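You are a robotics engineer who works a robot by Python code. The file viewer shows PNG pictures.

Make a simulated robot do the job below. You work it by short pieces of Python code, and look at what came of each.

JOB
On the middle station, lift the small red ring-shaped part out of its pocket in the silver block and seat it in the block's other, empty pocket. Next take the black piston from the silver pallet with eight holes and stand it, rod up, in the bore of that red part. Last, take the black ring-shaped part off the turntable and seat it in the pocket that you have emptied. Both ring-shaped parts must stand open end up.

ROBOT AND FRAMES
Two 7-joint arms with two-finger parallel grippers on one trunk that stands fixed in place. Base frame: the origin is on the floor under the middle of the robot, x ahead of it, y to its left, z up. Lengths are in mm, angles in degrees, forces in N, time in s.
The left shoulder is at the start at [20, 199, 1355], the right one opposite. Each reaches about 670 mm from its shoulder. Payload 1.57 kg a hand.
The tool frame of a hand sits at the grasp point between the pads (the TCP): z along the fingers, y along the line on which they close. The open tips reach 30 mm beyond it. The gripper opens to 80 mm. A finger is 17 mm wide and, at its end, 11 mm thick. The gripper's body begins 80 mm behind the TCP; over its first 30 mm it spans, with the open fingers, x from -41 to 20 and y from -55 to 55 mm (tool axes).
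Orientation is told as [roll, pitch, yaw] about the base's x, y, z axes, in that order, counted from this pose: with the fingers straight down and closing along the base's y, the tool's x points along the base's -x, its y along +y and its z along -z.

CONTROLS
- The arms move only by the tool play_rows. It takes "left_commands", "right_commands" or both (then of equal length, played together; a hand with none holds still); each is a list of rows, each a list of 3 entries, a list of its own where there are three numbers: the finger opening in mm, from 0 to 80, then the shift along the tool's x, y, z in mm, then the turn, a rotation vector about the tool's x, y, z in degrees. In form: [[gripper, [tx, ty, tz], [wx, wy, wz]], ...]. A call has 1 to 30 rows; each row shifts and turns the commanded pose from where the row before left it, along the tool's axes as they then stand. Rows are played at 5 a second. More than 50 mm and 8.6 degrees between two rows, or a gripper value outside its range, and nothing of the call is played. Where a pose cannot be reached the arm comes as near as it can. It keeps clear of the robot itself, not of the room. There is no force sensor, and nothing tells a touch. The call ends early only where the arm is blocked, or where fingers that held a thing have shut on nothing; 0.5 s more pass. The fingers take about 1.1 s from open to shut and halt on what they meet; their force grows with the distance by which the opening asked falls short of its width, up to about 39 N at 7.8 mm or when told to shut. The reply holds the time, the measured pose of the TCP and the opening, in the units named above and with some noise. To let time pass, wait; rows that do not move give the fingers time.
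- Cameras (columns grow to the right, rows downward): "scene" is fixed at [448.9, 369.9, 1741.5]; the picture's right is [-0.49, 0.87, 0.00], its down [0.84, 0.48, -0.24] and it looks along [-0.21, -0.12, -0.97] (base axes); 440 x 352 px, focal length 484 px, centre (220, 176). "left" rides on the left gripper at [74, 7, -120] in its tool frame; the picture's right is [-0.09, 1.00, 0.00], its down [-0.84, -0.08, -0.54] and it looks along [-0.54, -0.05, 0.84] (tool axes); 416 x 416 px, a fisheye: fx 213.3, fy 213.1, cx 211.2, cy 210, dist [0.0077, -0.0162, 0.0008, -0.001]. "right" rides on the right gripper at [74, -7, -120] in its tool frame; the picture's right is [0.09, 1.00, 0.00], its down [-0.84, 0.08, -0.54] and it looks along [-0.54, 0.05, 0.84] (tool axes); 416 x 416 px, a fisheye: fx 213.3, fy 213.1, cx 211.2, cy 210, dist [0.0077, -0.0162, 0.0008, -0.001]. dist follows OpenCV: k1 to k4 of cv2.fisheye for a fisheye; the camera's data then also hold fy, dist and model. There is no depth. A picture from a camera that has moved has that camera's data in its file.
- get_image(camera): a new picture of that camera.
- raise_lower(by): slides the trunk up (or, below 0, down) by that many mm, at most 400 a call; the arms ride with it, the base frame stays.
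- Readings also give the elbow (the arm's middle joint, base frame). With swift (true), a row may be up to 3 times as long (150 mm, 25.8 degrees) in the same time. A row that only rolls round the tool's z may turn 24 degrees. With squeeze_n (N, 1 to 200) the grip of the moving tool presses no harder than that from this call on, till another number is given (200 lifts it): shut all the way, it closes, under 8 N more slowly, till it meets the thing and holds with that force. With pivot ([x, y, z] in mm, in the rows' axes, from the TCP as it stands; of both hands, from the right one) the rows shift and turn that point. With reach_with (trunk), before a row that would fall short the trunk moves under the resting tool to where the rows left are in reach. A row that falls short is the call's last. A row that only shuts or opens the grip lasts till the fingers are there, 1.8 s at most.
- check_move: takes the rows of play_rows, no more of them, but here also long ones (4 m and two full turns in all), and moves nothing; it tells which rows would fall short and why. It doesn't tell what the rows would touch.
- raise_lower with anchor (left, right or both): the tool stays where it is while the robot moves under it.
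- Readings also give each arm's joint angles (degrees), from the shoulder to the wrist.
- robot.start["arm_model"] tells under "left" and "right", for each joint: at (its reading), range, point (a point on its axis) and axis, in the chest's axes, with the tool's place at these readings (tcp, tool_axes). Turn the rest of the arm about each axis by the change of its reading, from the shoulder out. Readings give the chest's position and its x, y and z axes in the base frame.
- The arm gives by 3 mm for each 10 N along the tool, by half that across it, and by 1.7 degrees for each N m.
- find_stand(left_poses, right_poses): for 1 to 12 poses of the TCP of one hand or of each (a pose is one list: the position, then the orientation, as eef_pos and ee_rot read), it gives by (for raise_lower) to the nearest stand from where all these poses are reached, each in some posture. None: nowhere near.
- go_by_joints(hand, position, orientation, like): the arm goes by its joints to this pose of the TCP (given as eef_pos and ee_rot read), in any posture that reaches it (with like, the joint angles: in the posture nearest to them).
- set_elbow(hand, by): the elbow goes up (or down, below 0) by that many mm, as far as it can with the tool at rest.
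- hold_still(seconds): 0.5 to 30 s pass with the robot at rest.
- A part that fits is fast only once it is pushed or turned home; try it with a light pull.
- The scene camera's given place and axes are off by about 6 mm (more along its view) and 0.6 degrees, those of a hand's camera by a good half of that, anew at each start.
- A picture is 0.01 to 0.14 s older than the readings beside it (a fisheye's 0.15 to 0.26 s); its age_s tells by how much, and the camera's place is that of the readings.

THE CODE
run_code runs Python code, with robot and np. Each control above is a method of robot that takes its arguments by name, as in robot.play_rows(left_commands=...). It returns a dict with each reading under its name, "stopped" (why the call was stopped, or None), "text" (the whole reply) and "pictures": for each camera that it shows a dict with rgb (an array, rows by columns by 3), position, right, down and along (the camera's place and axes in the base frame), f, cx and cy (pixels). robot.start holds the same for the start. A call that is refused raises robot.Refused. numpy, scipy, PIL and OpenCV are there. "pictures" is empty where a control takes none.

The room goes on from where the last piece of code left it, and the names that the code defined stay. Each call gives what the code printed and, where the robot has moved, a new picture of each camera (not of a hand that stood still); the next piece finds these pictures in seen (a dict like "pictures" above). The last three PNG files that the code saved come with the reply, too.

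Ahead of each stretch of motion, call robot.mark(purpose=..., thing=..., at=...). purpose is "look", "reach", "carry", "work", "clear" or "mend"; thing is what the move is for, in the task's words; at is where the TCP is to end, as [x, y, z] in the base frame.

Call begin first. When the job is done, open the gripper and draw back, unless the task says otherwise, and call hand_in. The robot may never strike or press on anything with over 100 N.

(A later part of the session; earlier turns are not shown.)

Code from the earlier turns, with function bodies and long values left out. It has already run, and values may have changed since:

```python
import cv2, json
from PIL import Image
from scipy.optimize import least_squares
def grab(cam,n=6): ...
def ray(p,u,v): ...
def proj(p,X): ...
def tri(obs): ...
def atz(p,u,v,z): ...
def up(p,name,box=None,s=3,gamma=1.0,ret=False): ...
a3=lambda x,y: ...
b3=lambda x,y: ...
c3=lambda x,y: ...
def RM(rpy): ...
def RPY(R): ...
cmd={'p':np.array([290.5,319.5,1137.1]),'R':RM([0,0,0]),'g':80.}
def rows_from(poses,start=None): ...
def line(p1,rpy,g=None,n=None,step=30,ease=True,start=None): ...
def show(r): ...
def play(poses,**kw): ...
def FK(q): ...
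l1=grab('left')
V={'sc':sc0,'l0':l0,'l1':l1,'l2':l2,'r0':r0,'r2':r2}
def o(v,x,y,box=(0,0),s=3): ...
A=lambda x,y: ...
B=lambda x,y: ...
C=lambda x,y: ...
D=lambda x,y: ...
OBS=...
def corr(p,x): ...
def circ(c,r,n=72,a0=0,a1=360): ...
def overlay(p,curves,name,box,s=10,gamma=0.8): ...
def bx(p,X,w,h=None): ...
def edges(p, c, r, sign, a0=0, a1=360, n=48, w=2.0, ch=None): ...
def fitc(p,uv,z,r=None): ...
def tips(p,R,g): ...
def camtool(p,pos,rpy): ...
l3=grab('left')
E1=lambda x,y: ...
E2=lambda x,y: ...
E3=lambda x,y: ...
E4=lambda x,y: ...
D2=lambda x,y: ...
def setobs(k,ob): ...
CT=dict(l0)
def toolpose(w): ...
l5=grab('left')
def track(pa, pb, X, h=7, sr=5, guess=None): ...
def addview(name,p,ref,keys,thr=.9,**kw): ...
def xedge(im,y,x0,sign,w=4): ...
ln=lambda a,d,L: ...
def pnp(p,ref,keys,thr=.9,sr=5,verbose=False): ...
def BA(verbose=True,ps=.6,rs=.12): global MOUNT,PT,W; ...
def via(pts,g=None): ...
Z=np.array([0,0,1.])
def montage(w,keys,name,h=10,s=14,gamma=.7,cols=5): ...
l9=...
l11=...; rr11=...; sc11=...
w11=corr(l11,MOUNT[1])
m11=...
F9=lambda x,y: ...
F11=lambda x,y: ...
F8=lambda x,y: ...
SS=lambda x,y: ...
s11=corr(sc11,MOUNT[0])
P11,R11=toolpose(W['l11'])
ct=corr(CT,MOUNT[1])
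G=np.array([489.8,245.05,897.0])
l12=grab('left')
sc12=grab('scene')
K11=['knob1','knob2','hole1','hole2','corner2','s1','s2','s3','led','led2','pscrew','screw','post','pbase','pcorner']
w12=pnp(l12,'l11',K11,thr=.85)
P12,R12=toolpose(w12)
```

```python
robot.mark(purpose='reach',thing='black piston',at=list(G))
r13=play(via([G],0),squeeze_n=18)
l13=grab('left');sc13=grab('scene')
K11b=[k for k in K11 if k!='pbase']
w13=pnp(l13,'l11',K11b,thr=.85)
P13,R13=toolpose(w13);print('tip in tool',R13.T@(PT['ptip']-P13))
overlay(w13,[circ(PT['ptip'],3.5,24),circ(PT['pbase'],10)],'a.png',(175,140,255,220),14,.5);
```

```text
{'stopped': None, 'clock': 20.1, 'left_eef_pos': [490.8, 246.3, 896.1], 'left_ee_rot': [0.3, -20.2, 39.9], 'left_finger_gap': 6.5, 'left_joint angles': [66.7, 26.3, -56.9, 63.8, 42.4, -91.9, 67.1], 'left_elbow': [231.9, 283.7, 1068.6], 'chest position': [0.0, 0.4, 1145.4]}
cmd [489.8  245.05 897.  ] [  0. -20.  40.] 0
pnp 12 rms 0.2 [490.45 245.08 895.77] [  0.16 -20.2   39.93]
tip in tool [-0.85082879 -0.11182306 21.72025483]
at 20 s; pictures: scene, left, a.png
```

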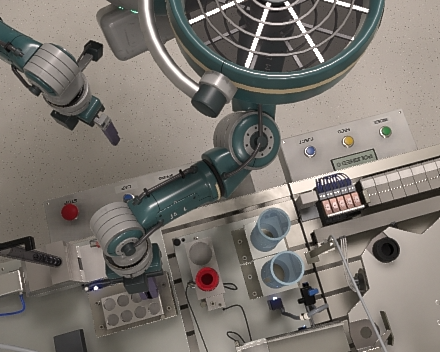

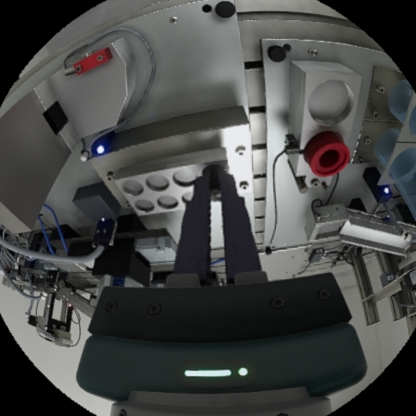

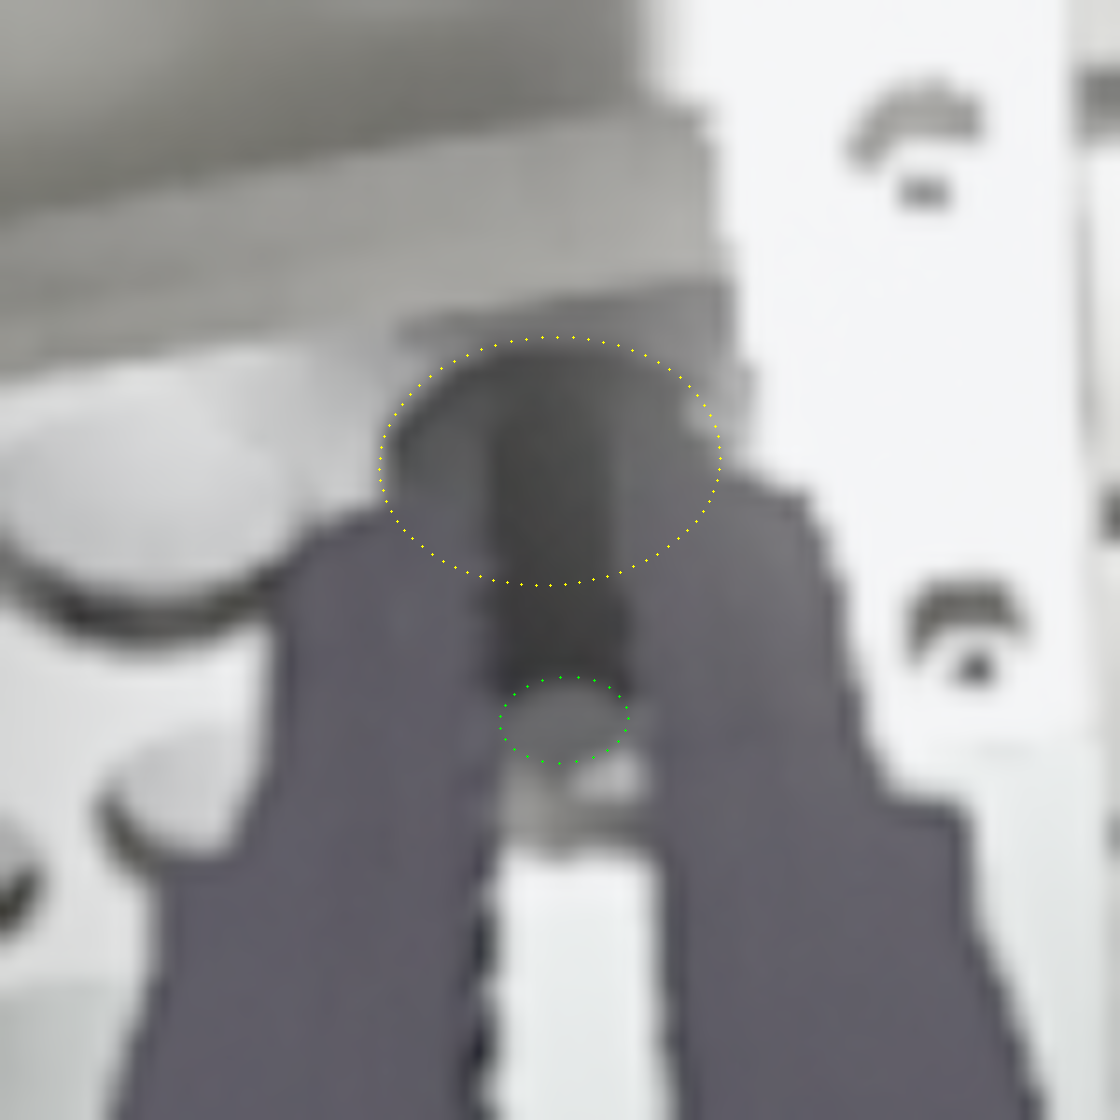

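```python
print(toolpose(W['l8'])[0],toolpose(W['l9'])[0])
Pg=(P12+P13)/2;tip_t=R13.T@(PT['ptip']-Pg);base_t=R13.T@(np.r_[PT['ptip'][:2],855.8]-Pg)
b=cmd['p'].copy();H=np.array([418.9,319.1,904.]);d=H-b;d[2]=0
ps=via([b+3*Z,b+10*Z,b+.03*d+19*Z,b+.17*d+25*Z,b+.42*d+27*Z,b+.68*d+25*Z,b+.88*d+20*Z,b+.98*d+13*Z,H,H])
print(robot.check_move(left_commands=rows_from(ps))['text'])
robot.mark(purpose='carry',thing='black piston',at=[418.9,319.1,889.])
r14=play(ps)
l14=grab('left');sc14=grab('scene');rr14=grab('right')
K8b=['knob1','knob2','hole1','corner','corner2','s1','s2','s3','s4','led','led2','pscrew','h8','pcorner']
w14=pnp(l14,'l8',K8b,thr=.85)
P14,R14=toolpose(w14);pb=P14+R14@base_t;print('piston head',pb,'tip',P14+R14@tip_t)
cb=np.array([425.2,324.7,853.])
print('bore seen',fitc(w14,edges(w14,cb,10.4,1,150,290,ch=[1,0,0]),853,10.4))
cur=[circ(P14+R14@tip_t,3.5,24),circ(pb,9,36),circ(pb-4.5*Z,9,36),circ(cb,10.4),circ(cb+3*Z,19.5)]
overlay(w14,cur,'a.png',(175,130,255,210),14,.5)
overlay(corr(sc14,MOUNT[0]),cur,'b.png',(182,255,232,305),20,.7)
wr=dict(W['r2']);wr['rgb']=rr14['rgb'];overlay(wr,cur,'c.png',(360,240,416,296),18,.7);
```

```text
[419.27336766 319.19936194 891.53848383] [420.07800087 320.62623544 876.09778469]
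every row is in reach
{'stopped': 'stopped in row 10 (left hand): the held thing left the tool; the commanded pose is now the measured one', 'clock': 22.4, 'left_eef_pos': [419.6, 321.6, 903.2], 'left_ee_rot': [-0.3, -20.0, 40.3], 'left_finger_gap': 0.0, 'left_joint angles': [56.7, 51.6, -52.3, 93.3, 51.3, -94.4, 70.7], 'left_elbow': [168.6, 377.4, 1066.5], 'chest position': [0.3, -0.3, 1144.3]}
cmd [418.9 319.1 904. ] [  0. -20.  40.] 0
clock: 22.4
left_eef_pos: [419.6, 321.6, 903.2]
left_ee_rot: [-0.3, -20.0, 40.3]
left_finger_gap: 0.0
left_joint angles: [56.7, 51.6, -52.3, 93.3, 51.3, -94.4, 70.7]
left_elbow: [168.6, 377.4, 1066.5]
right_eef_pos: [294.9, 10.1, 918.9]
right_ee_rot: [0.1, 0.0, -0.1]
right_finger_gap: 79.8
right_joint angles: [76.3, 7.9, -78.7, 96.6, 77.4, -100.7, 86.2]
right_elbow: [254.5, -203.9, 1092.6]
left joints allow a turn about the tool's z of: [250.0, -180.0]
trunk travel left (down, up): [-520.0, 720.0]
chest position: [0.3, -0.3, 1144.3]
chest axes: [[1.0, 0.0, 0.0], [0.0, 1.0, 0.0], [0.0, 0.0, 1.0]]
stopped in row 10 (left hand): the held thing left the tool; the commanded pose is now the measured one
pnp 12 rms 1.16 [419.   319.61 903.9 ] [ -0.18 -20.    39.8 ]
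piston head [425.59911125 324.82470435 863.50383207] tip [425.58238864 324.95217372 883.37794103]
bore seen (array([424.98, 324.49]), 0.05, 48)
at 22 s; pictures: scene, left, a.png, b.png, c.png
```

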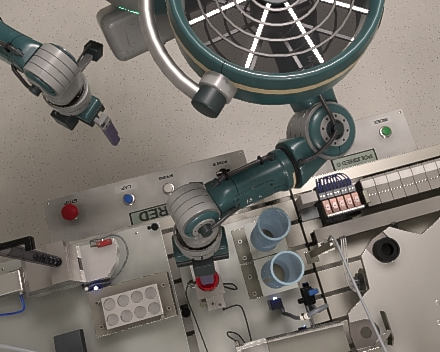

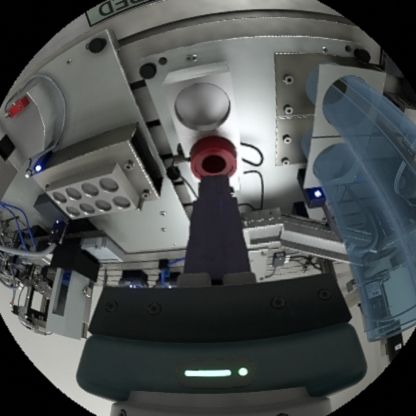

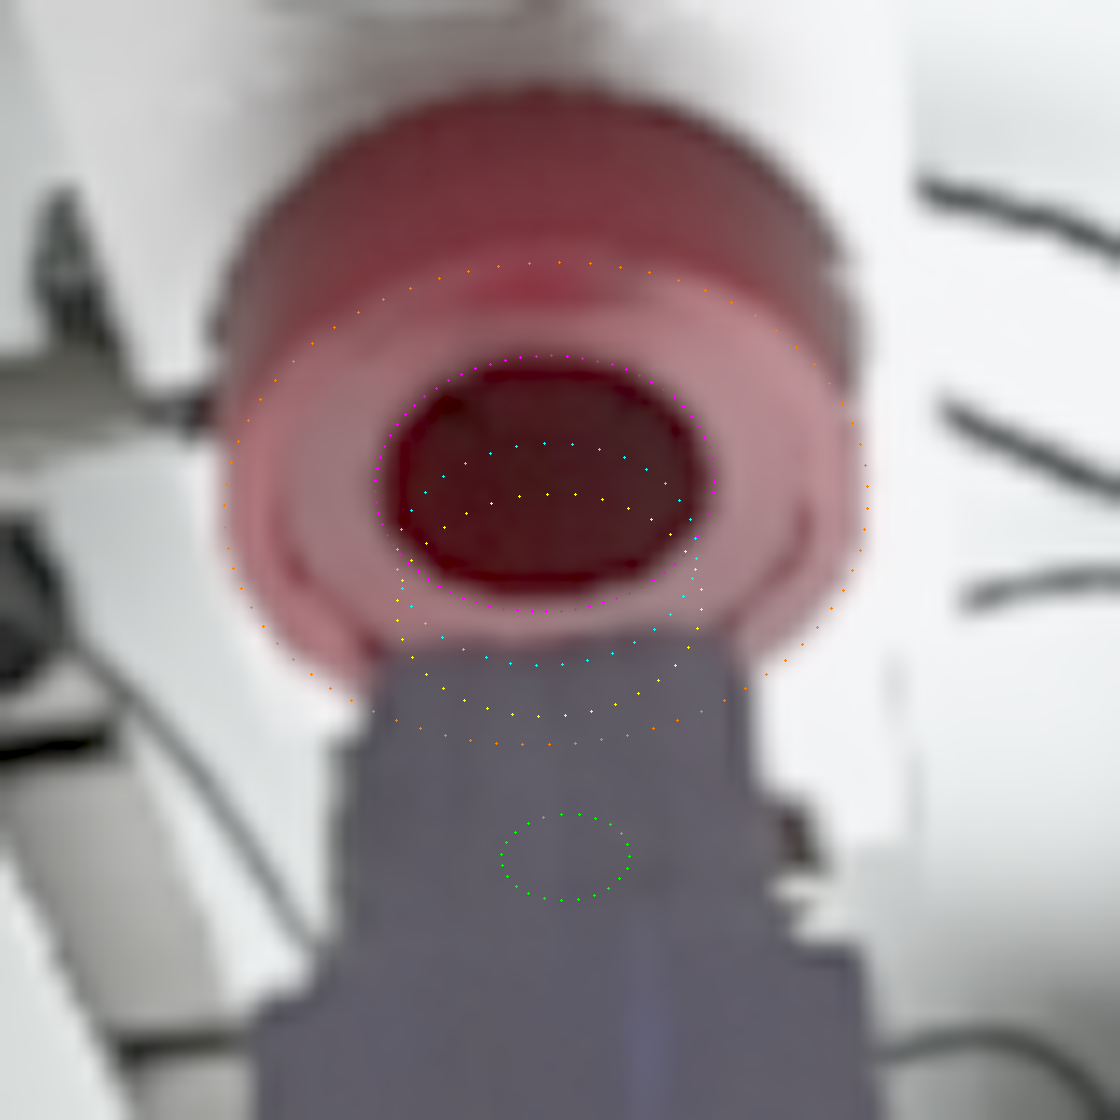

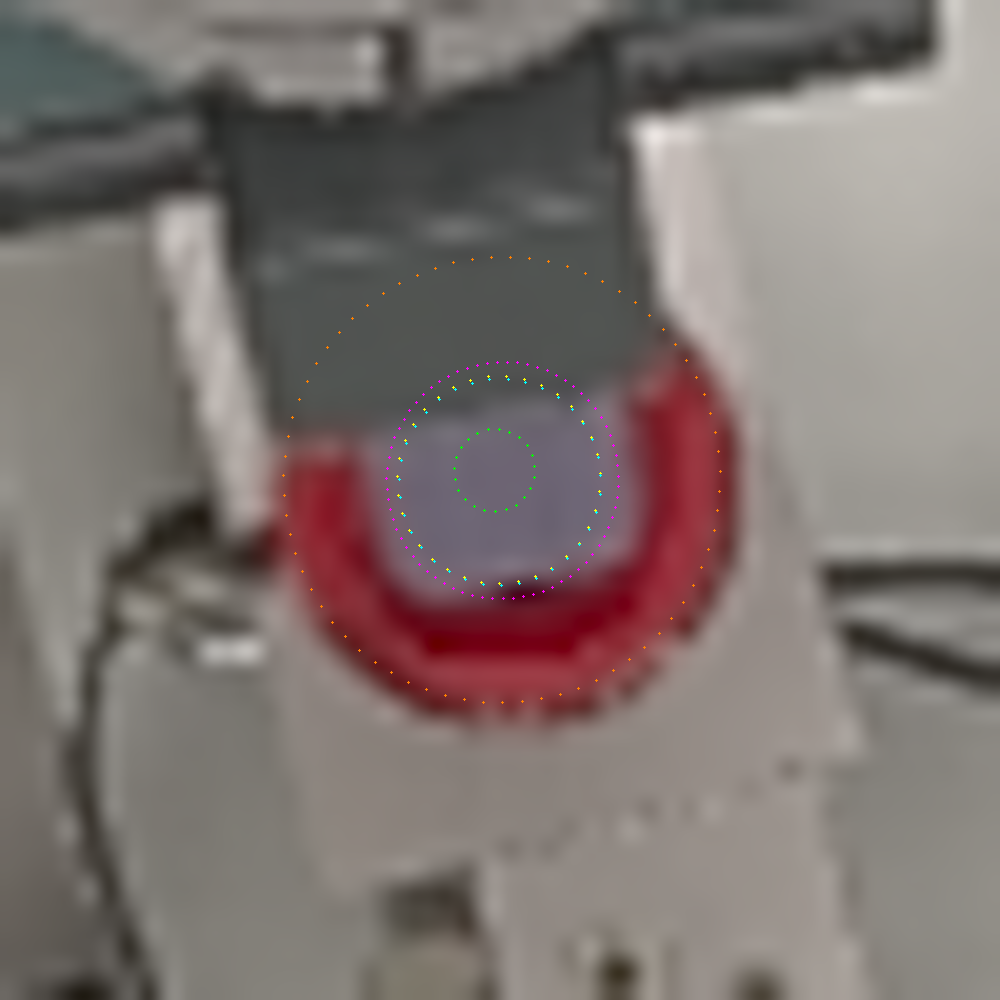

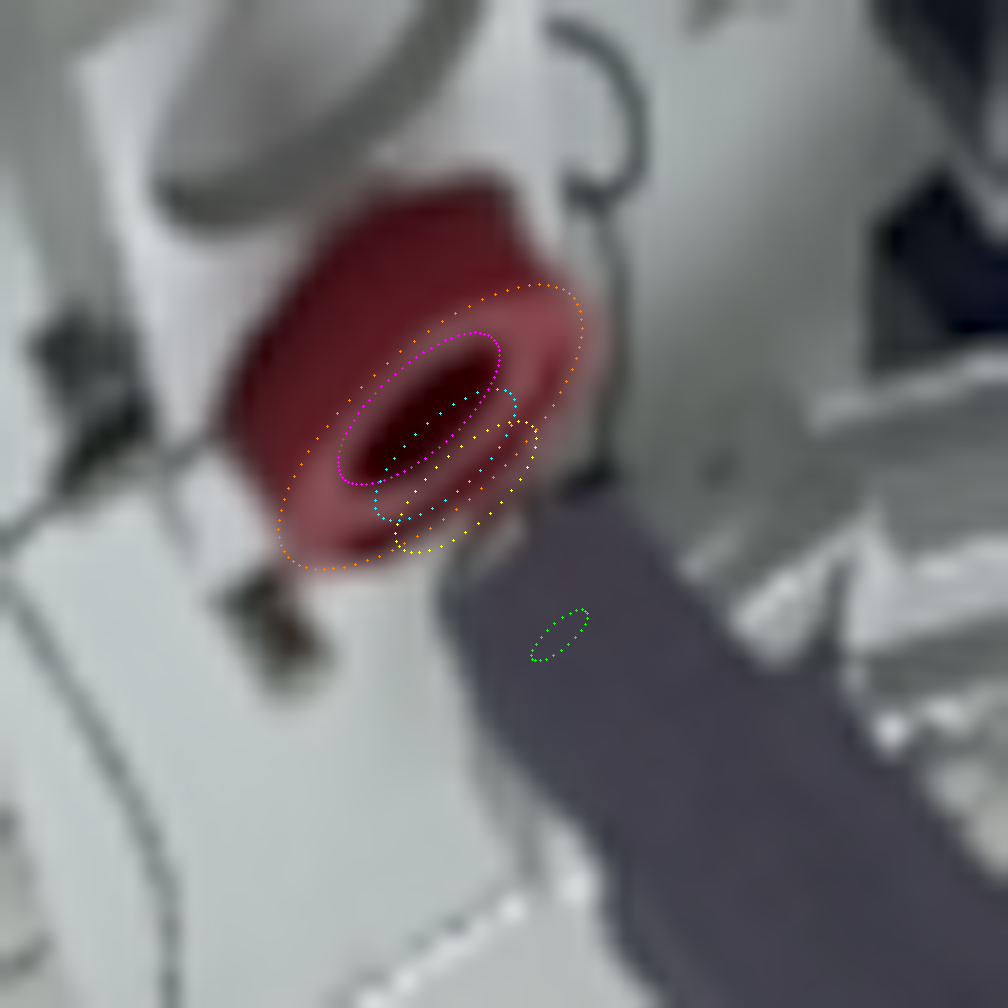

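```python
robot.mark(purpose='mend',thing='black piston',at=[419.6,321.6,903.2])
r15=robot.hold_still(seconds=0.5);show(r15)
l15=grab('left',10);sc15=grab('scene',10);rr15=grab('right',10)
up(l15,'a.png',(135,135,215,215),14,.55)
up(sc15,'b.png',(155,250,225,320),15,.7)
up(rr15,'c.png',(325,230,400,305),14,.7)
```

```text
{'stopped': None, 'clock': 22.9, 'left_eef_pos': [419.4, 321.8, 903.3], 'left_ee_rot': [-0.2, -20.0, 40.3], 'left_finger_gap': 0.0, 'left_joint angles': [56.7, 51.6, -52.3, 93.3, 51.3, -94.5, 70.7], 'left_elbow': [167.0, 374.4, 1069.9], 'chest position': [0.3, -0.3, 1144.3]}
at 23 s; pictures: scene, a.png, b.png, c.png
```

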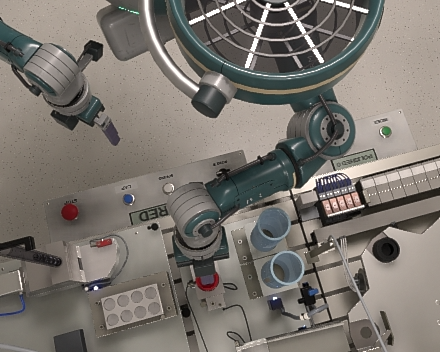

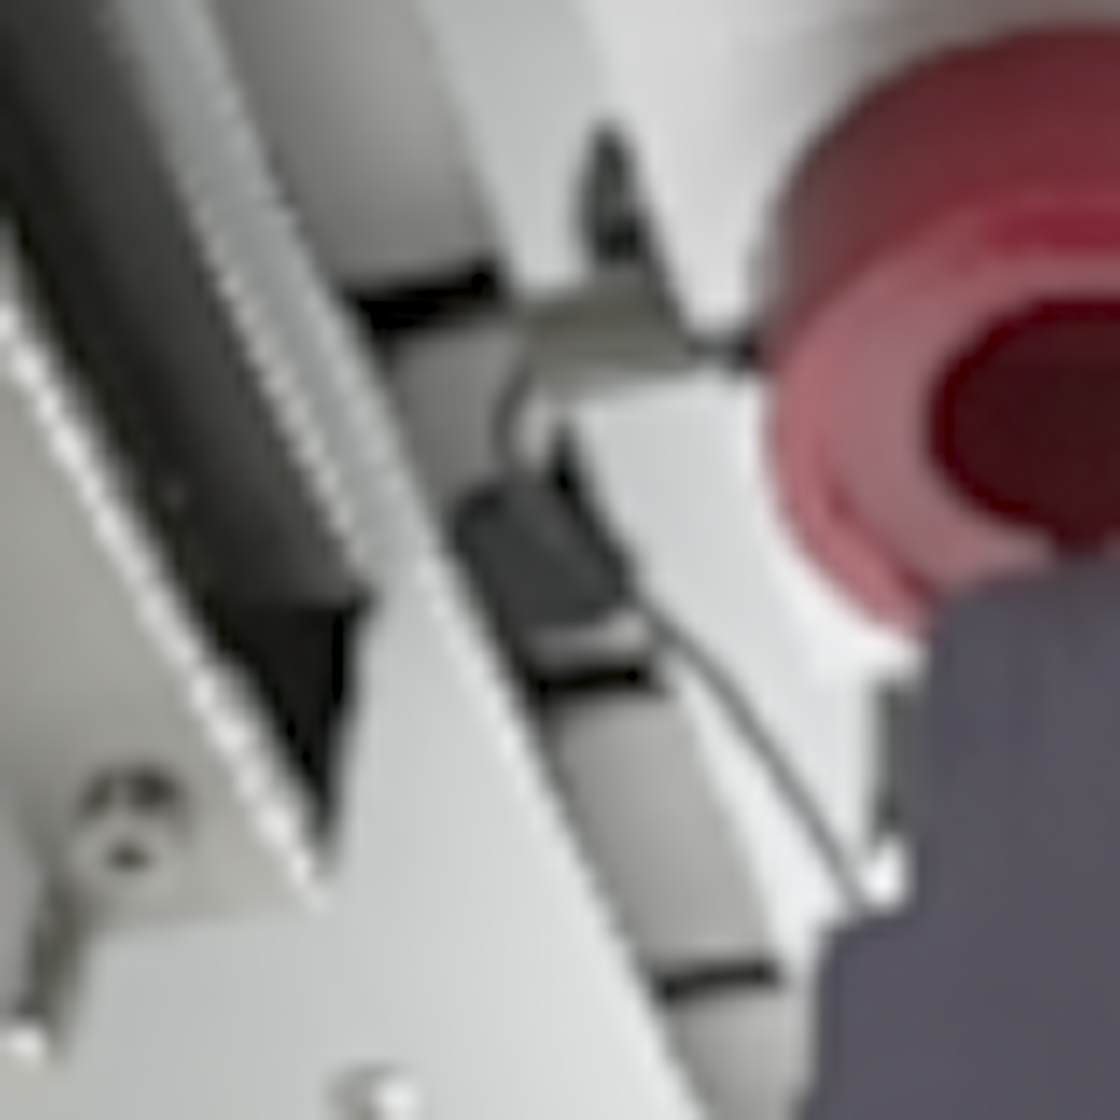

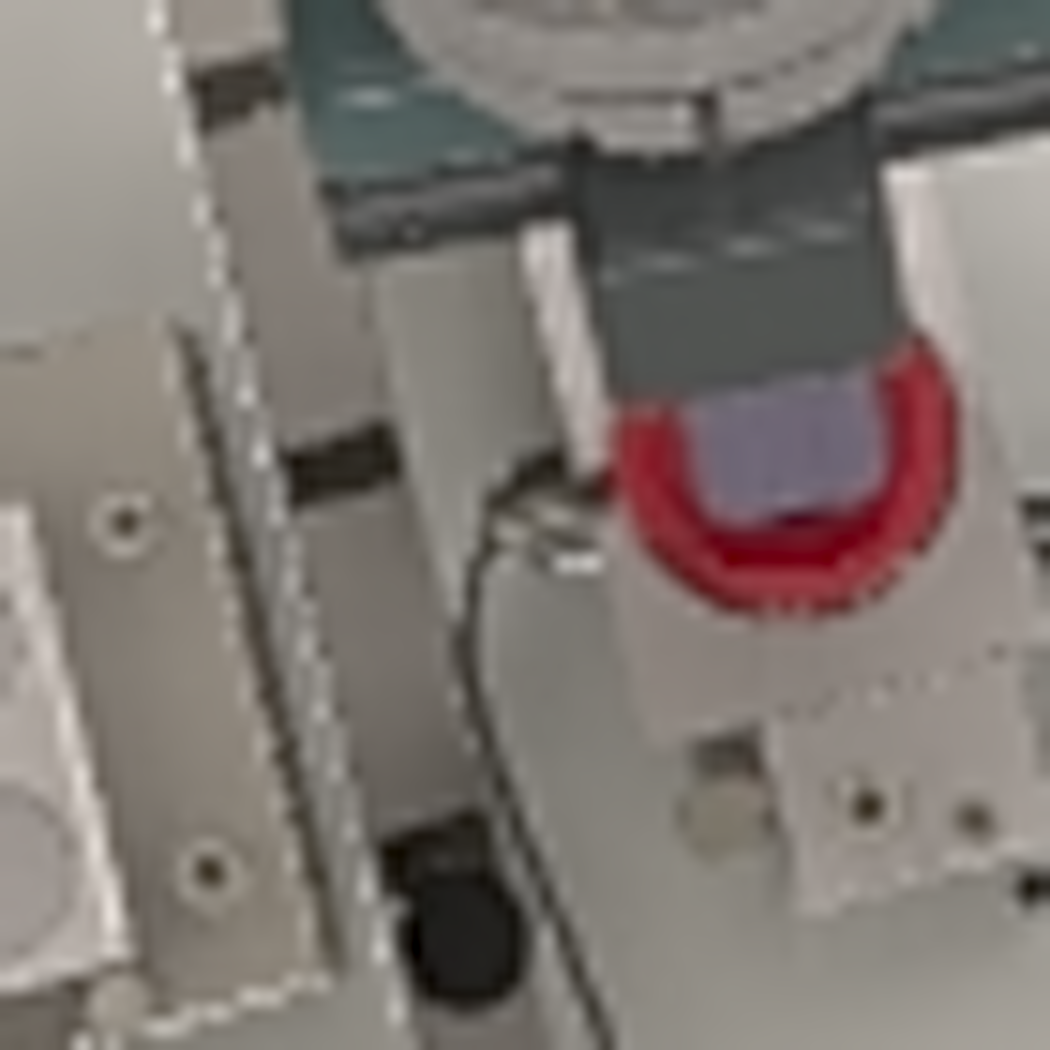

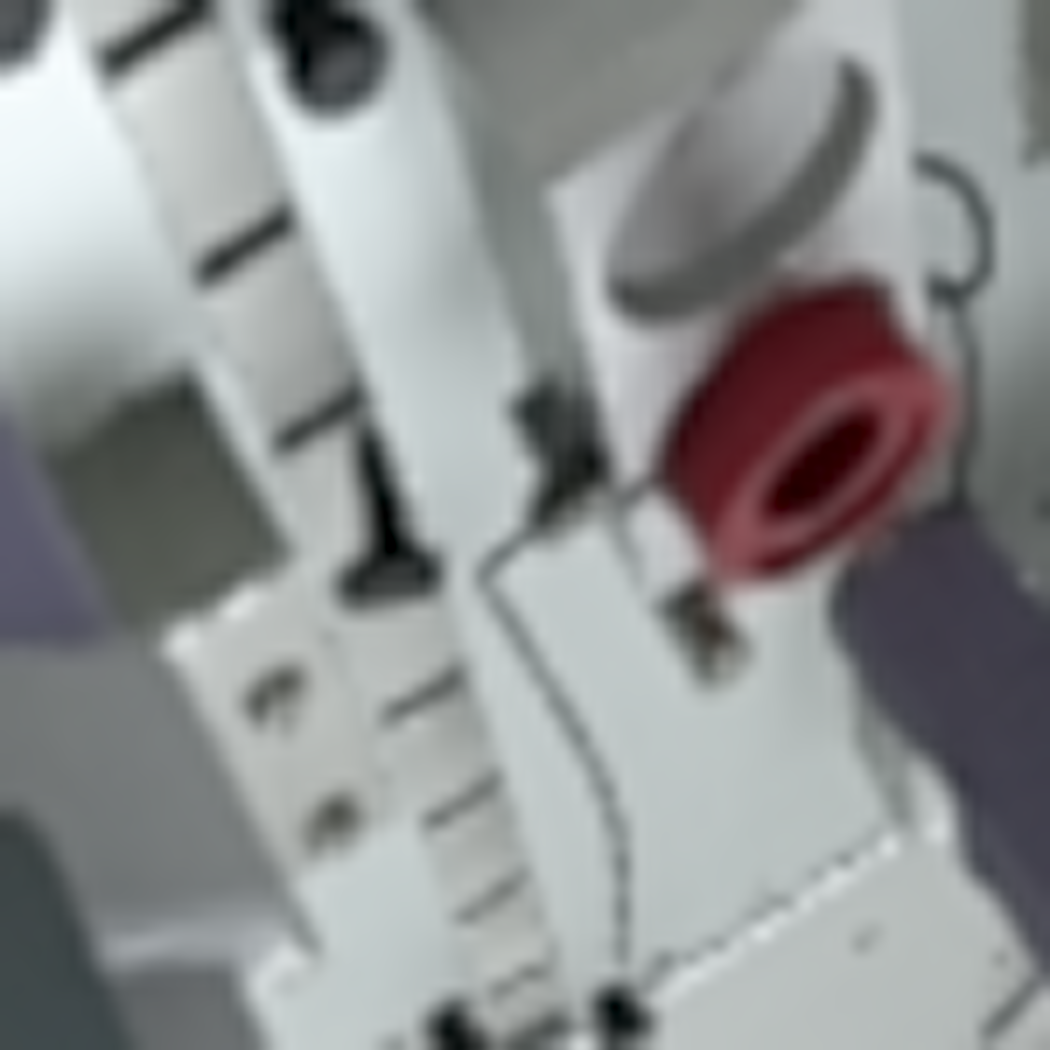

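```python
w15=pnp(l15,'l8',['knob1','knob2','hole1','corner','s1','s2','s3','s4','led','led2','pscrew','h8'],thr=.85,verbose=True)
s15=corr(sc15,MOUNT[0]);wr=dict(W['r2']);wr['rgb']=rr15['rgb']
# re-register the right camera on local landmarks
X=np.array([PT['knob1'],PT['corner2'],PT['post'],PT['pscrew'],cb]);U=np.array([[333,72],[548,188],[715,662],[288,708],[825,458]])/14+[325,230]
print((proj(wr,X)-U).round(2))
s=least_squares(lambda x:np.r_[x/[1,1,1,.2,.2,.2],((proj(corr(wr,x),X)-U)/.3).ravel()],np.zeros(6));wr=corr(wr,s.x);print((proj(wr,X)-U).round(2))
a_=lambda x,y:(w15,135+x/14,135+y/14);b_=lambda x,y:(s15,155+x/15,250+y/15);c_=lambda x,y:(wr,325+x/14,230+y/14)
th=np.radians(45);UV=np.array([[np.cos(th),np.sin(th),0],[-np.sin(th),np.cos(th),0],[0,0,1]])
def T(name,obs):
    X,e=tri(obs);print(name,X,'uv',(UV@X).round(1),[float(k) for k in e]);return X
hd=T('head',[a_(538,553),b_(463,940),c_(390,580)])
rd=T('rodend',[a_(565,432),c_(366,430)])
T('slot2',[a_(425,300),b_(340,463),c_(245,245)])
T('slot2b',[a_(425,300),b_(340,463),c_(320,420)])
T('slot3',[a_(425,300),b_(437,840),c_(320,420)])
T('slot3b',[a_(590,688),b_(437,840)])
for k in ['corner2','corner','post','pscrew','pcorner','knob1','knob2','hole1']: print(k,(UV@PT[k]).round(1))
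def pair(pa,pb,box,name,s=10,g=.6):
    Image.fromarray(np.hstack([up(pa,None,box,s,g,True),up(pb,None,box,s,g,True)])).save(name)
pair(sc11,sc15,(165,285,210,345),'a.png',16)
pair(rr11,rr15,(330,235,380,305),'b.png',14)
pair(l14,l15,(150,140,200,210),'c.png',14,.45)
```

```text
knob1 [146.7  71.4] 0.99
knob2 [94.7 45.4] 1.0
hole1 [162.4  60.9] 0.98
corner [218.9  83.5] 0.59
s1 [289.5  81. ] 0.96
s2 [288.7 111.5] 0.89
s3 [287.  141.7] 0.98
s4 [285.2 164.2] 0.98
led [316.7 195. ] 0.99
led2 [ 36.7 167.6] 0.99
pscrew [126.4 167.2] 0.86
h8 [120.  202.2] 0.98
pnp 11 rms 0.17 [418.47 320.74 902.72] [ -0.32 -20.01  40.27]
[[ 0.17 -0.97]
 [-0.25 -0.71]
 [ 0.27 -0.22]
 [-0.46  0.17]
 [-0.61  0.06]]
[[ 0.34 -0.53]
 [-0.1  -0.31]
 [ 0.43  0.01]
 [-0.24  0.49]
 [-0.48  0.33]]
head [496.4 319.1 804.8] uv [ 576.6 -125.4  804.8] [0.9, 0.3, 0.7]
rodend [491.5 320.3 785.6] uv [ 574.  -121.1  785.6] [4.8, 4.8]
slot2 [459.7 282.8 795.2] uv [ 525.  -125.1  795.2] [23.3, 9.0, 17.4]
slot2b [458.3 283.  815.6] uv [ 524.2 -124.   815.6] [12.9, 6.9, 8.0]
slot3 [488.  306.9 784.4] uv [ 562.1 -128.1  784.4] [5.3, 2.3, 4.3]
slot3b [484.8 315.5 831.2] uv [ 565.9 -119.7  831.2] [4.3, 4.3]
corner2 [456.2 -95.6 839.8]
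corner [456.4 -46.  839.7]
post [571.6 -89.3 850.6]
pscrew [ 519.3 -149.7  846.5]
pcorner [ 514.8 -162.   855.8]
knob1 [ 447.3 -109.4  815.1]
knob2 [ 407.4 -143.9  815.2]
hole1 [444.2 -97.3 804.2]
at 23 s; pictures: a.png, b.png, c.png
```

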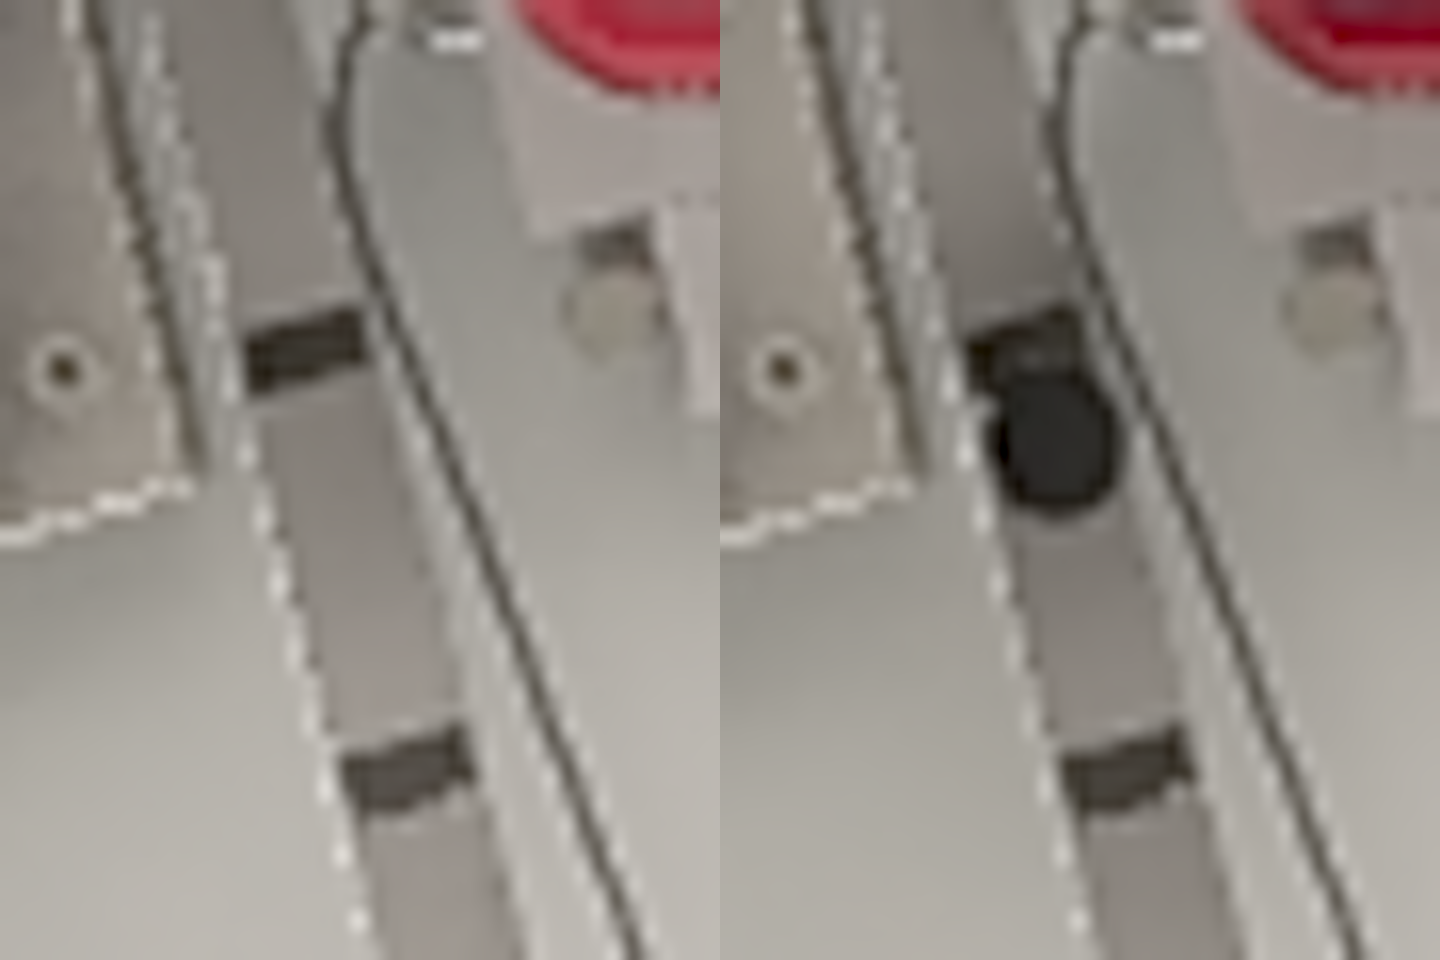

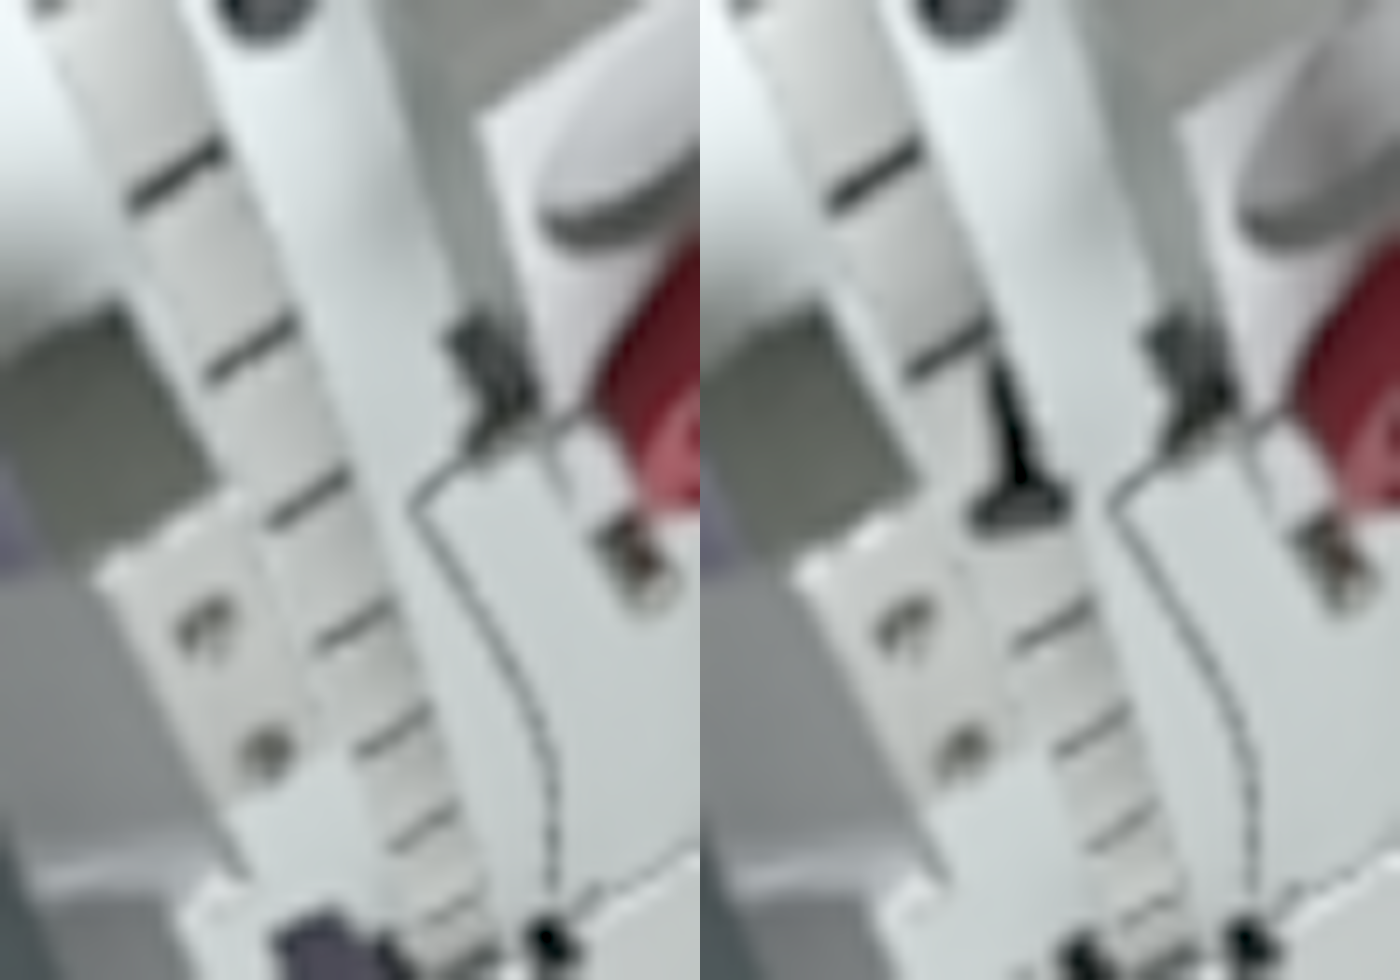

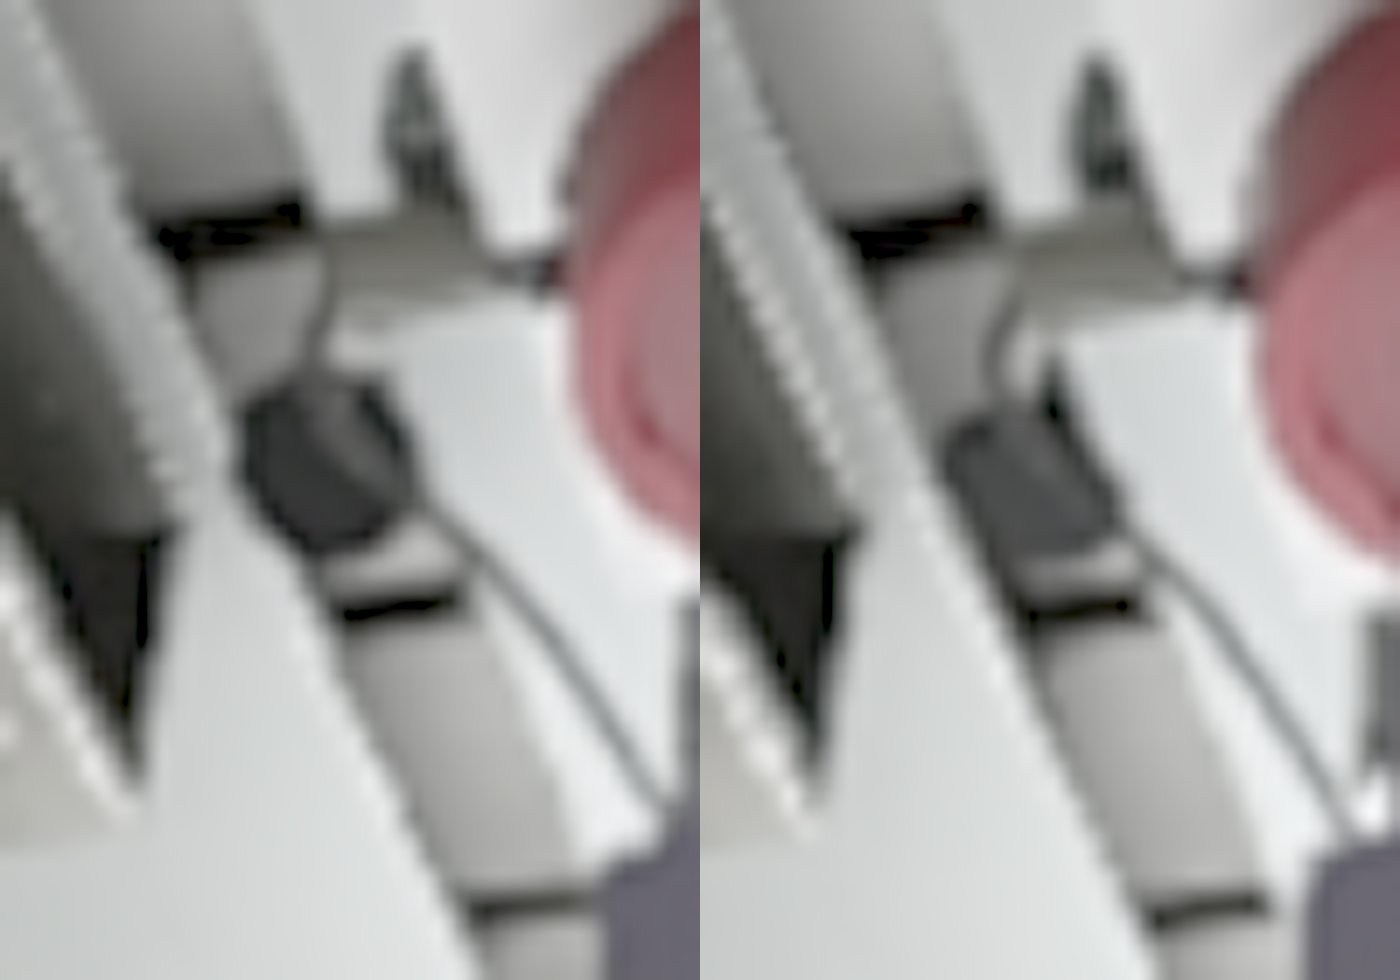

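```python
r16=robot.hold_still(seconds=0.5);show(r16)
l16=grab('left',12);sc16=grab('scene',12);rr16=grab('right',12)
print(np.abs(l16['rgb']-l15['rgb'])[160:185,165:185].max(),np.abs(sc16['rgb']-sc15['rgb'])[300:322,175:195].max())
def ortho(w,z,ur=(480,640),vr=(-165,-75),s=5,g=.7):
    u=np.arange(ur[0],ur[1],1/s);v=np.arange(vr[0],vr[1],1/s);Vv,Uu=np.meshgrid(v,u)
    X=np.c_[Uu.ravel(),Vv.ravel(),np.full(Uu.size,z)]@UV;q=proj(w,X).astype(np.float32)-.5
    im=cv2.remap(w['rgb'].astype(np.float32),q[:,0].reshape(Uu.shape),q[:,1].reshape(Uu.shape),cv2.INTER_CUBIC)
    im=np.ascontiguousarray((255*(np.clip(im,0,255)/255)**g).astype(np.uint8))
    for a in range(int(np.ceil(ur[0]/10)*10),ur[1],10):
        for b in range(int(np.ceil(vr[0]/10)*10),vr[1],10): cv2.circle(im,(int((b-vr[0])*s),int((a-ur[0])*s)),1,(0,255,0) if (a%50 and b%50) else (255,0,0),-1)
    return im
w16=dict(w15);w16['rgb']=l16['rgb'];s16=corr(sc16,MOUNT[0]);wr16=dict(wr);wr16['rgb']=rr16['rgb']
Image.fromarray(np.hstack([ortho(w,804.3,(430,650),(-155,-85)) for w in (s16,W['l11'],w12,w16)])).save('a.png')
Image.fromarray(np.hstack([ortho(w,785,(430,650),(-155,-85)) for w in (s16,W['l11'],w12,w16)])).save('b.png')
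Image.fromarray(np.hstack([ortho(w,804.3,(380,600),(-165,-85),4) for w in (W['l0'],W['l2'],W['l7'],wr16)])).save('c.png')
```

```text
{'stopped': None, 'clock': 23.4, 'left_eef_pos': [419.5, 321.7, 903.3], 'left_ee_rot': [-0.2, -20.0, 40.3], 'left_finger_gap': 0.0, 'left_joint angles': [56.7, 51.6, -52.3, 93.3, 51.3, -94.5, 70.7], 'left_elbow': [166.5, 372.1, 1069.7], 'chest position': [0.3, -0.3, 1144.3]}
35.06666666666666 1.0166666666666657
at 23 s; pictures: scene, a.png, b.png, c.png
```

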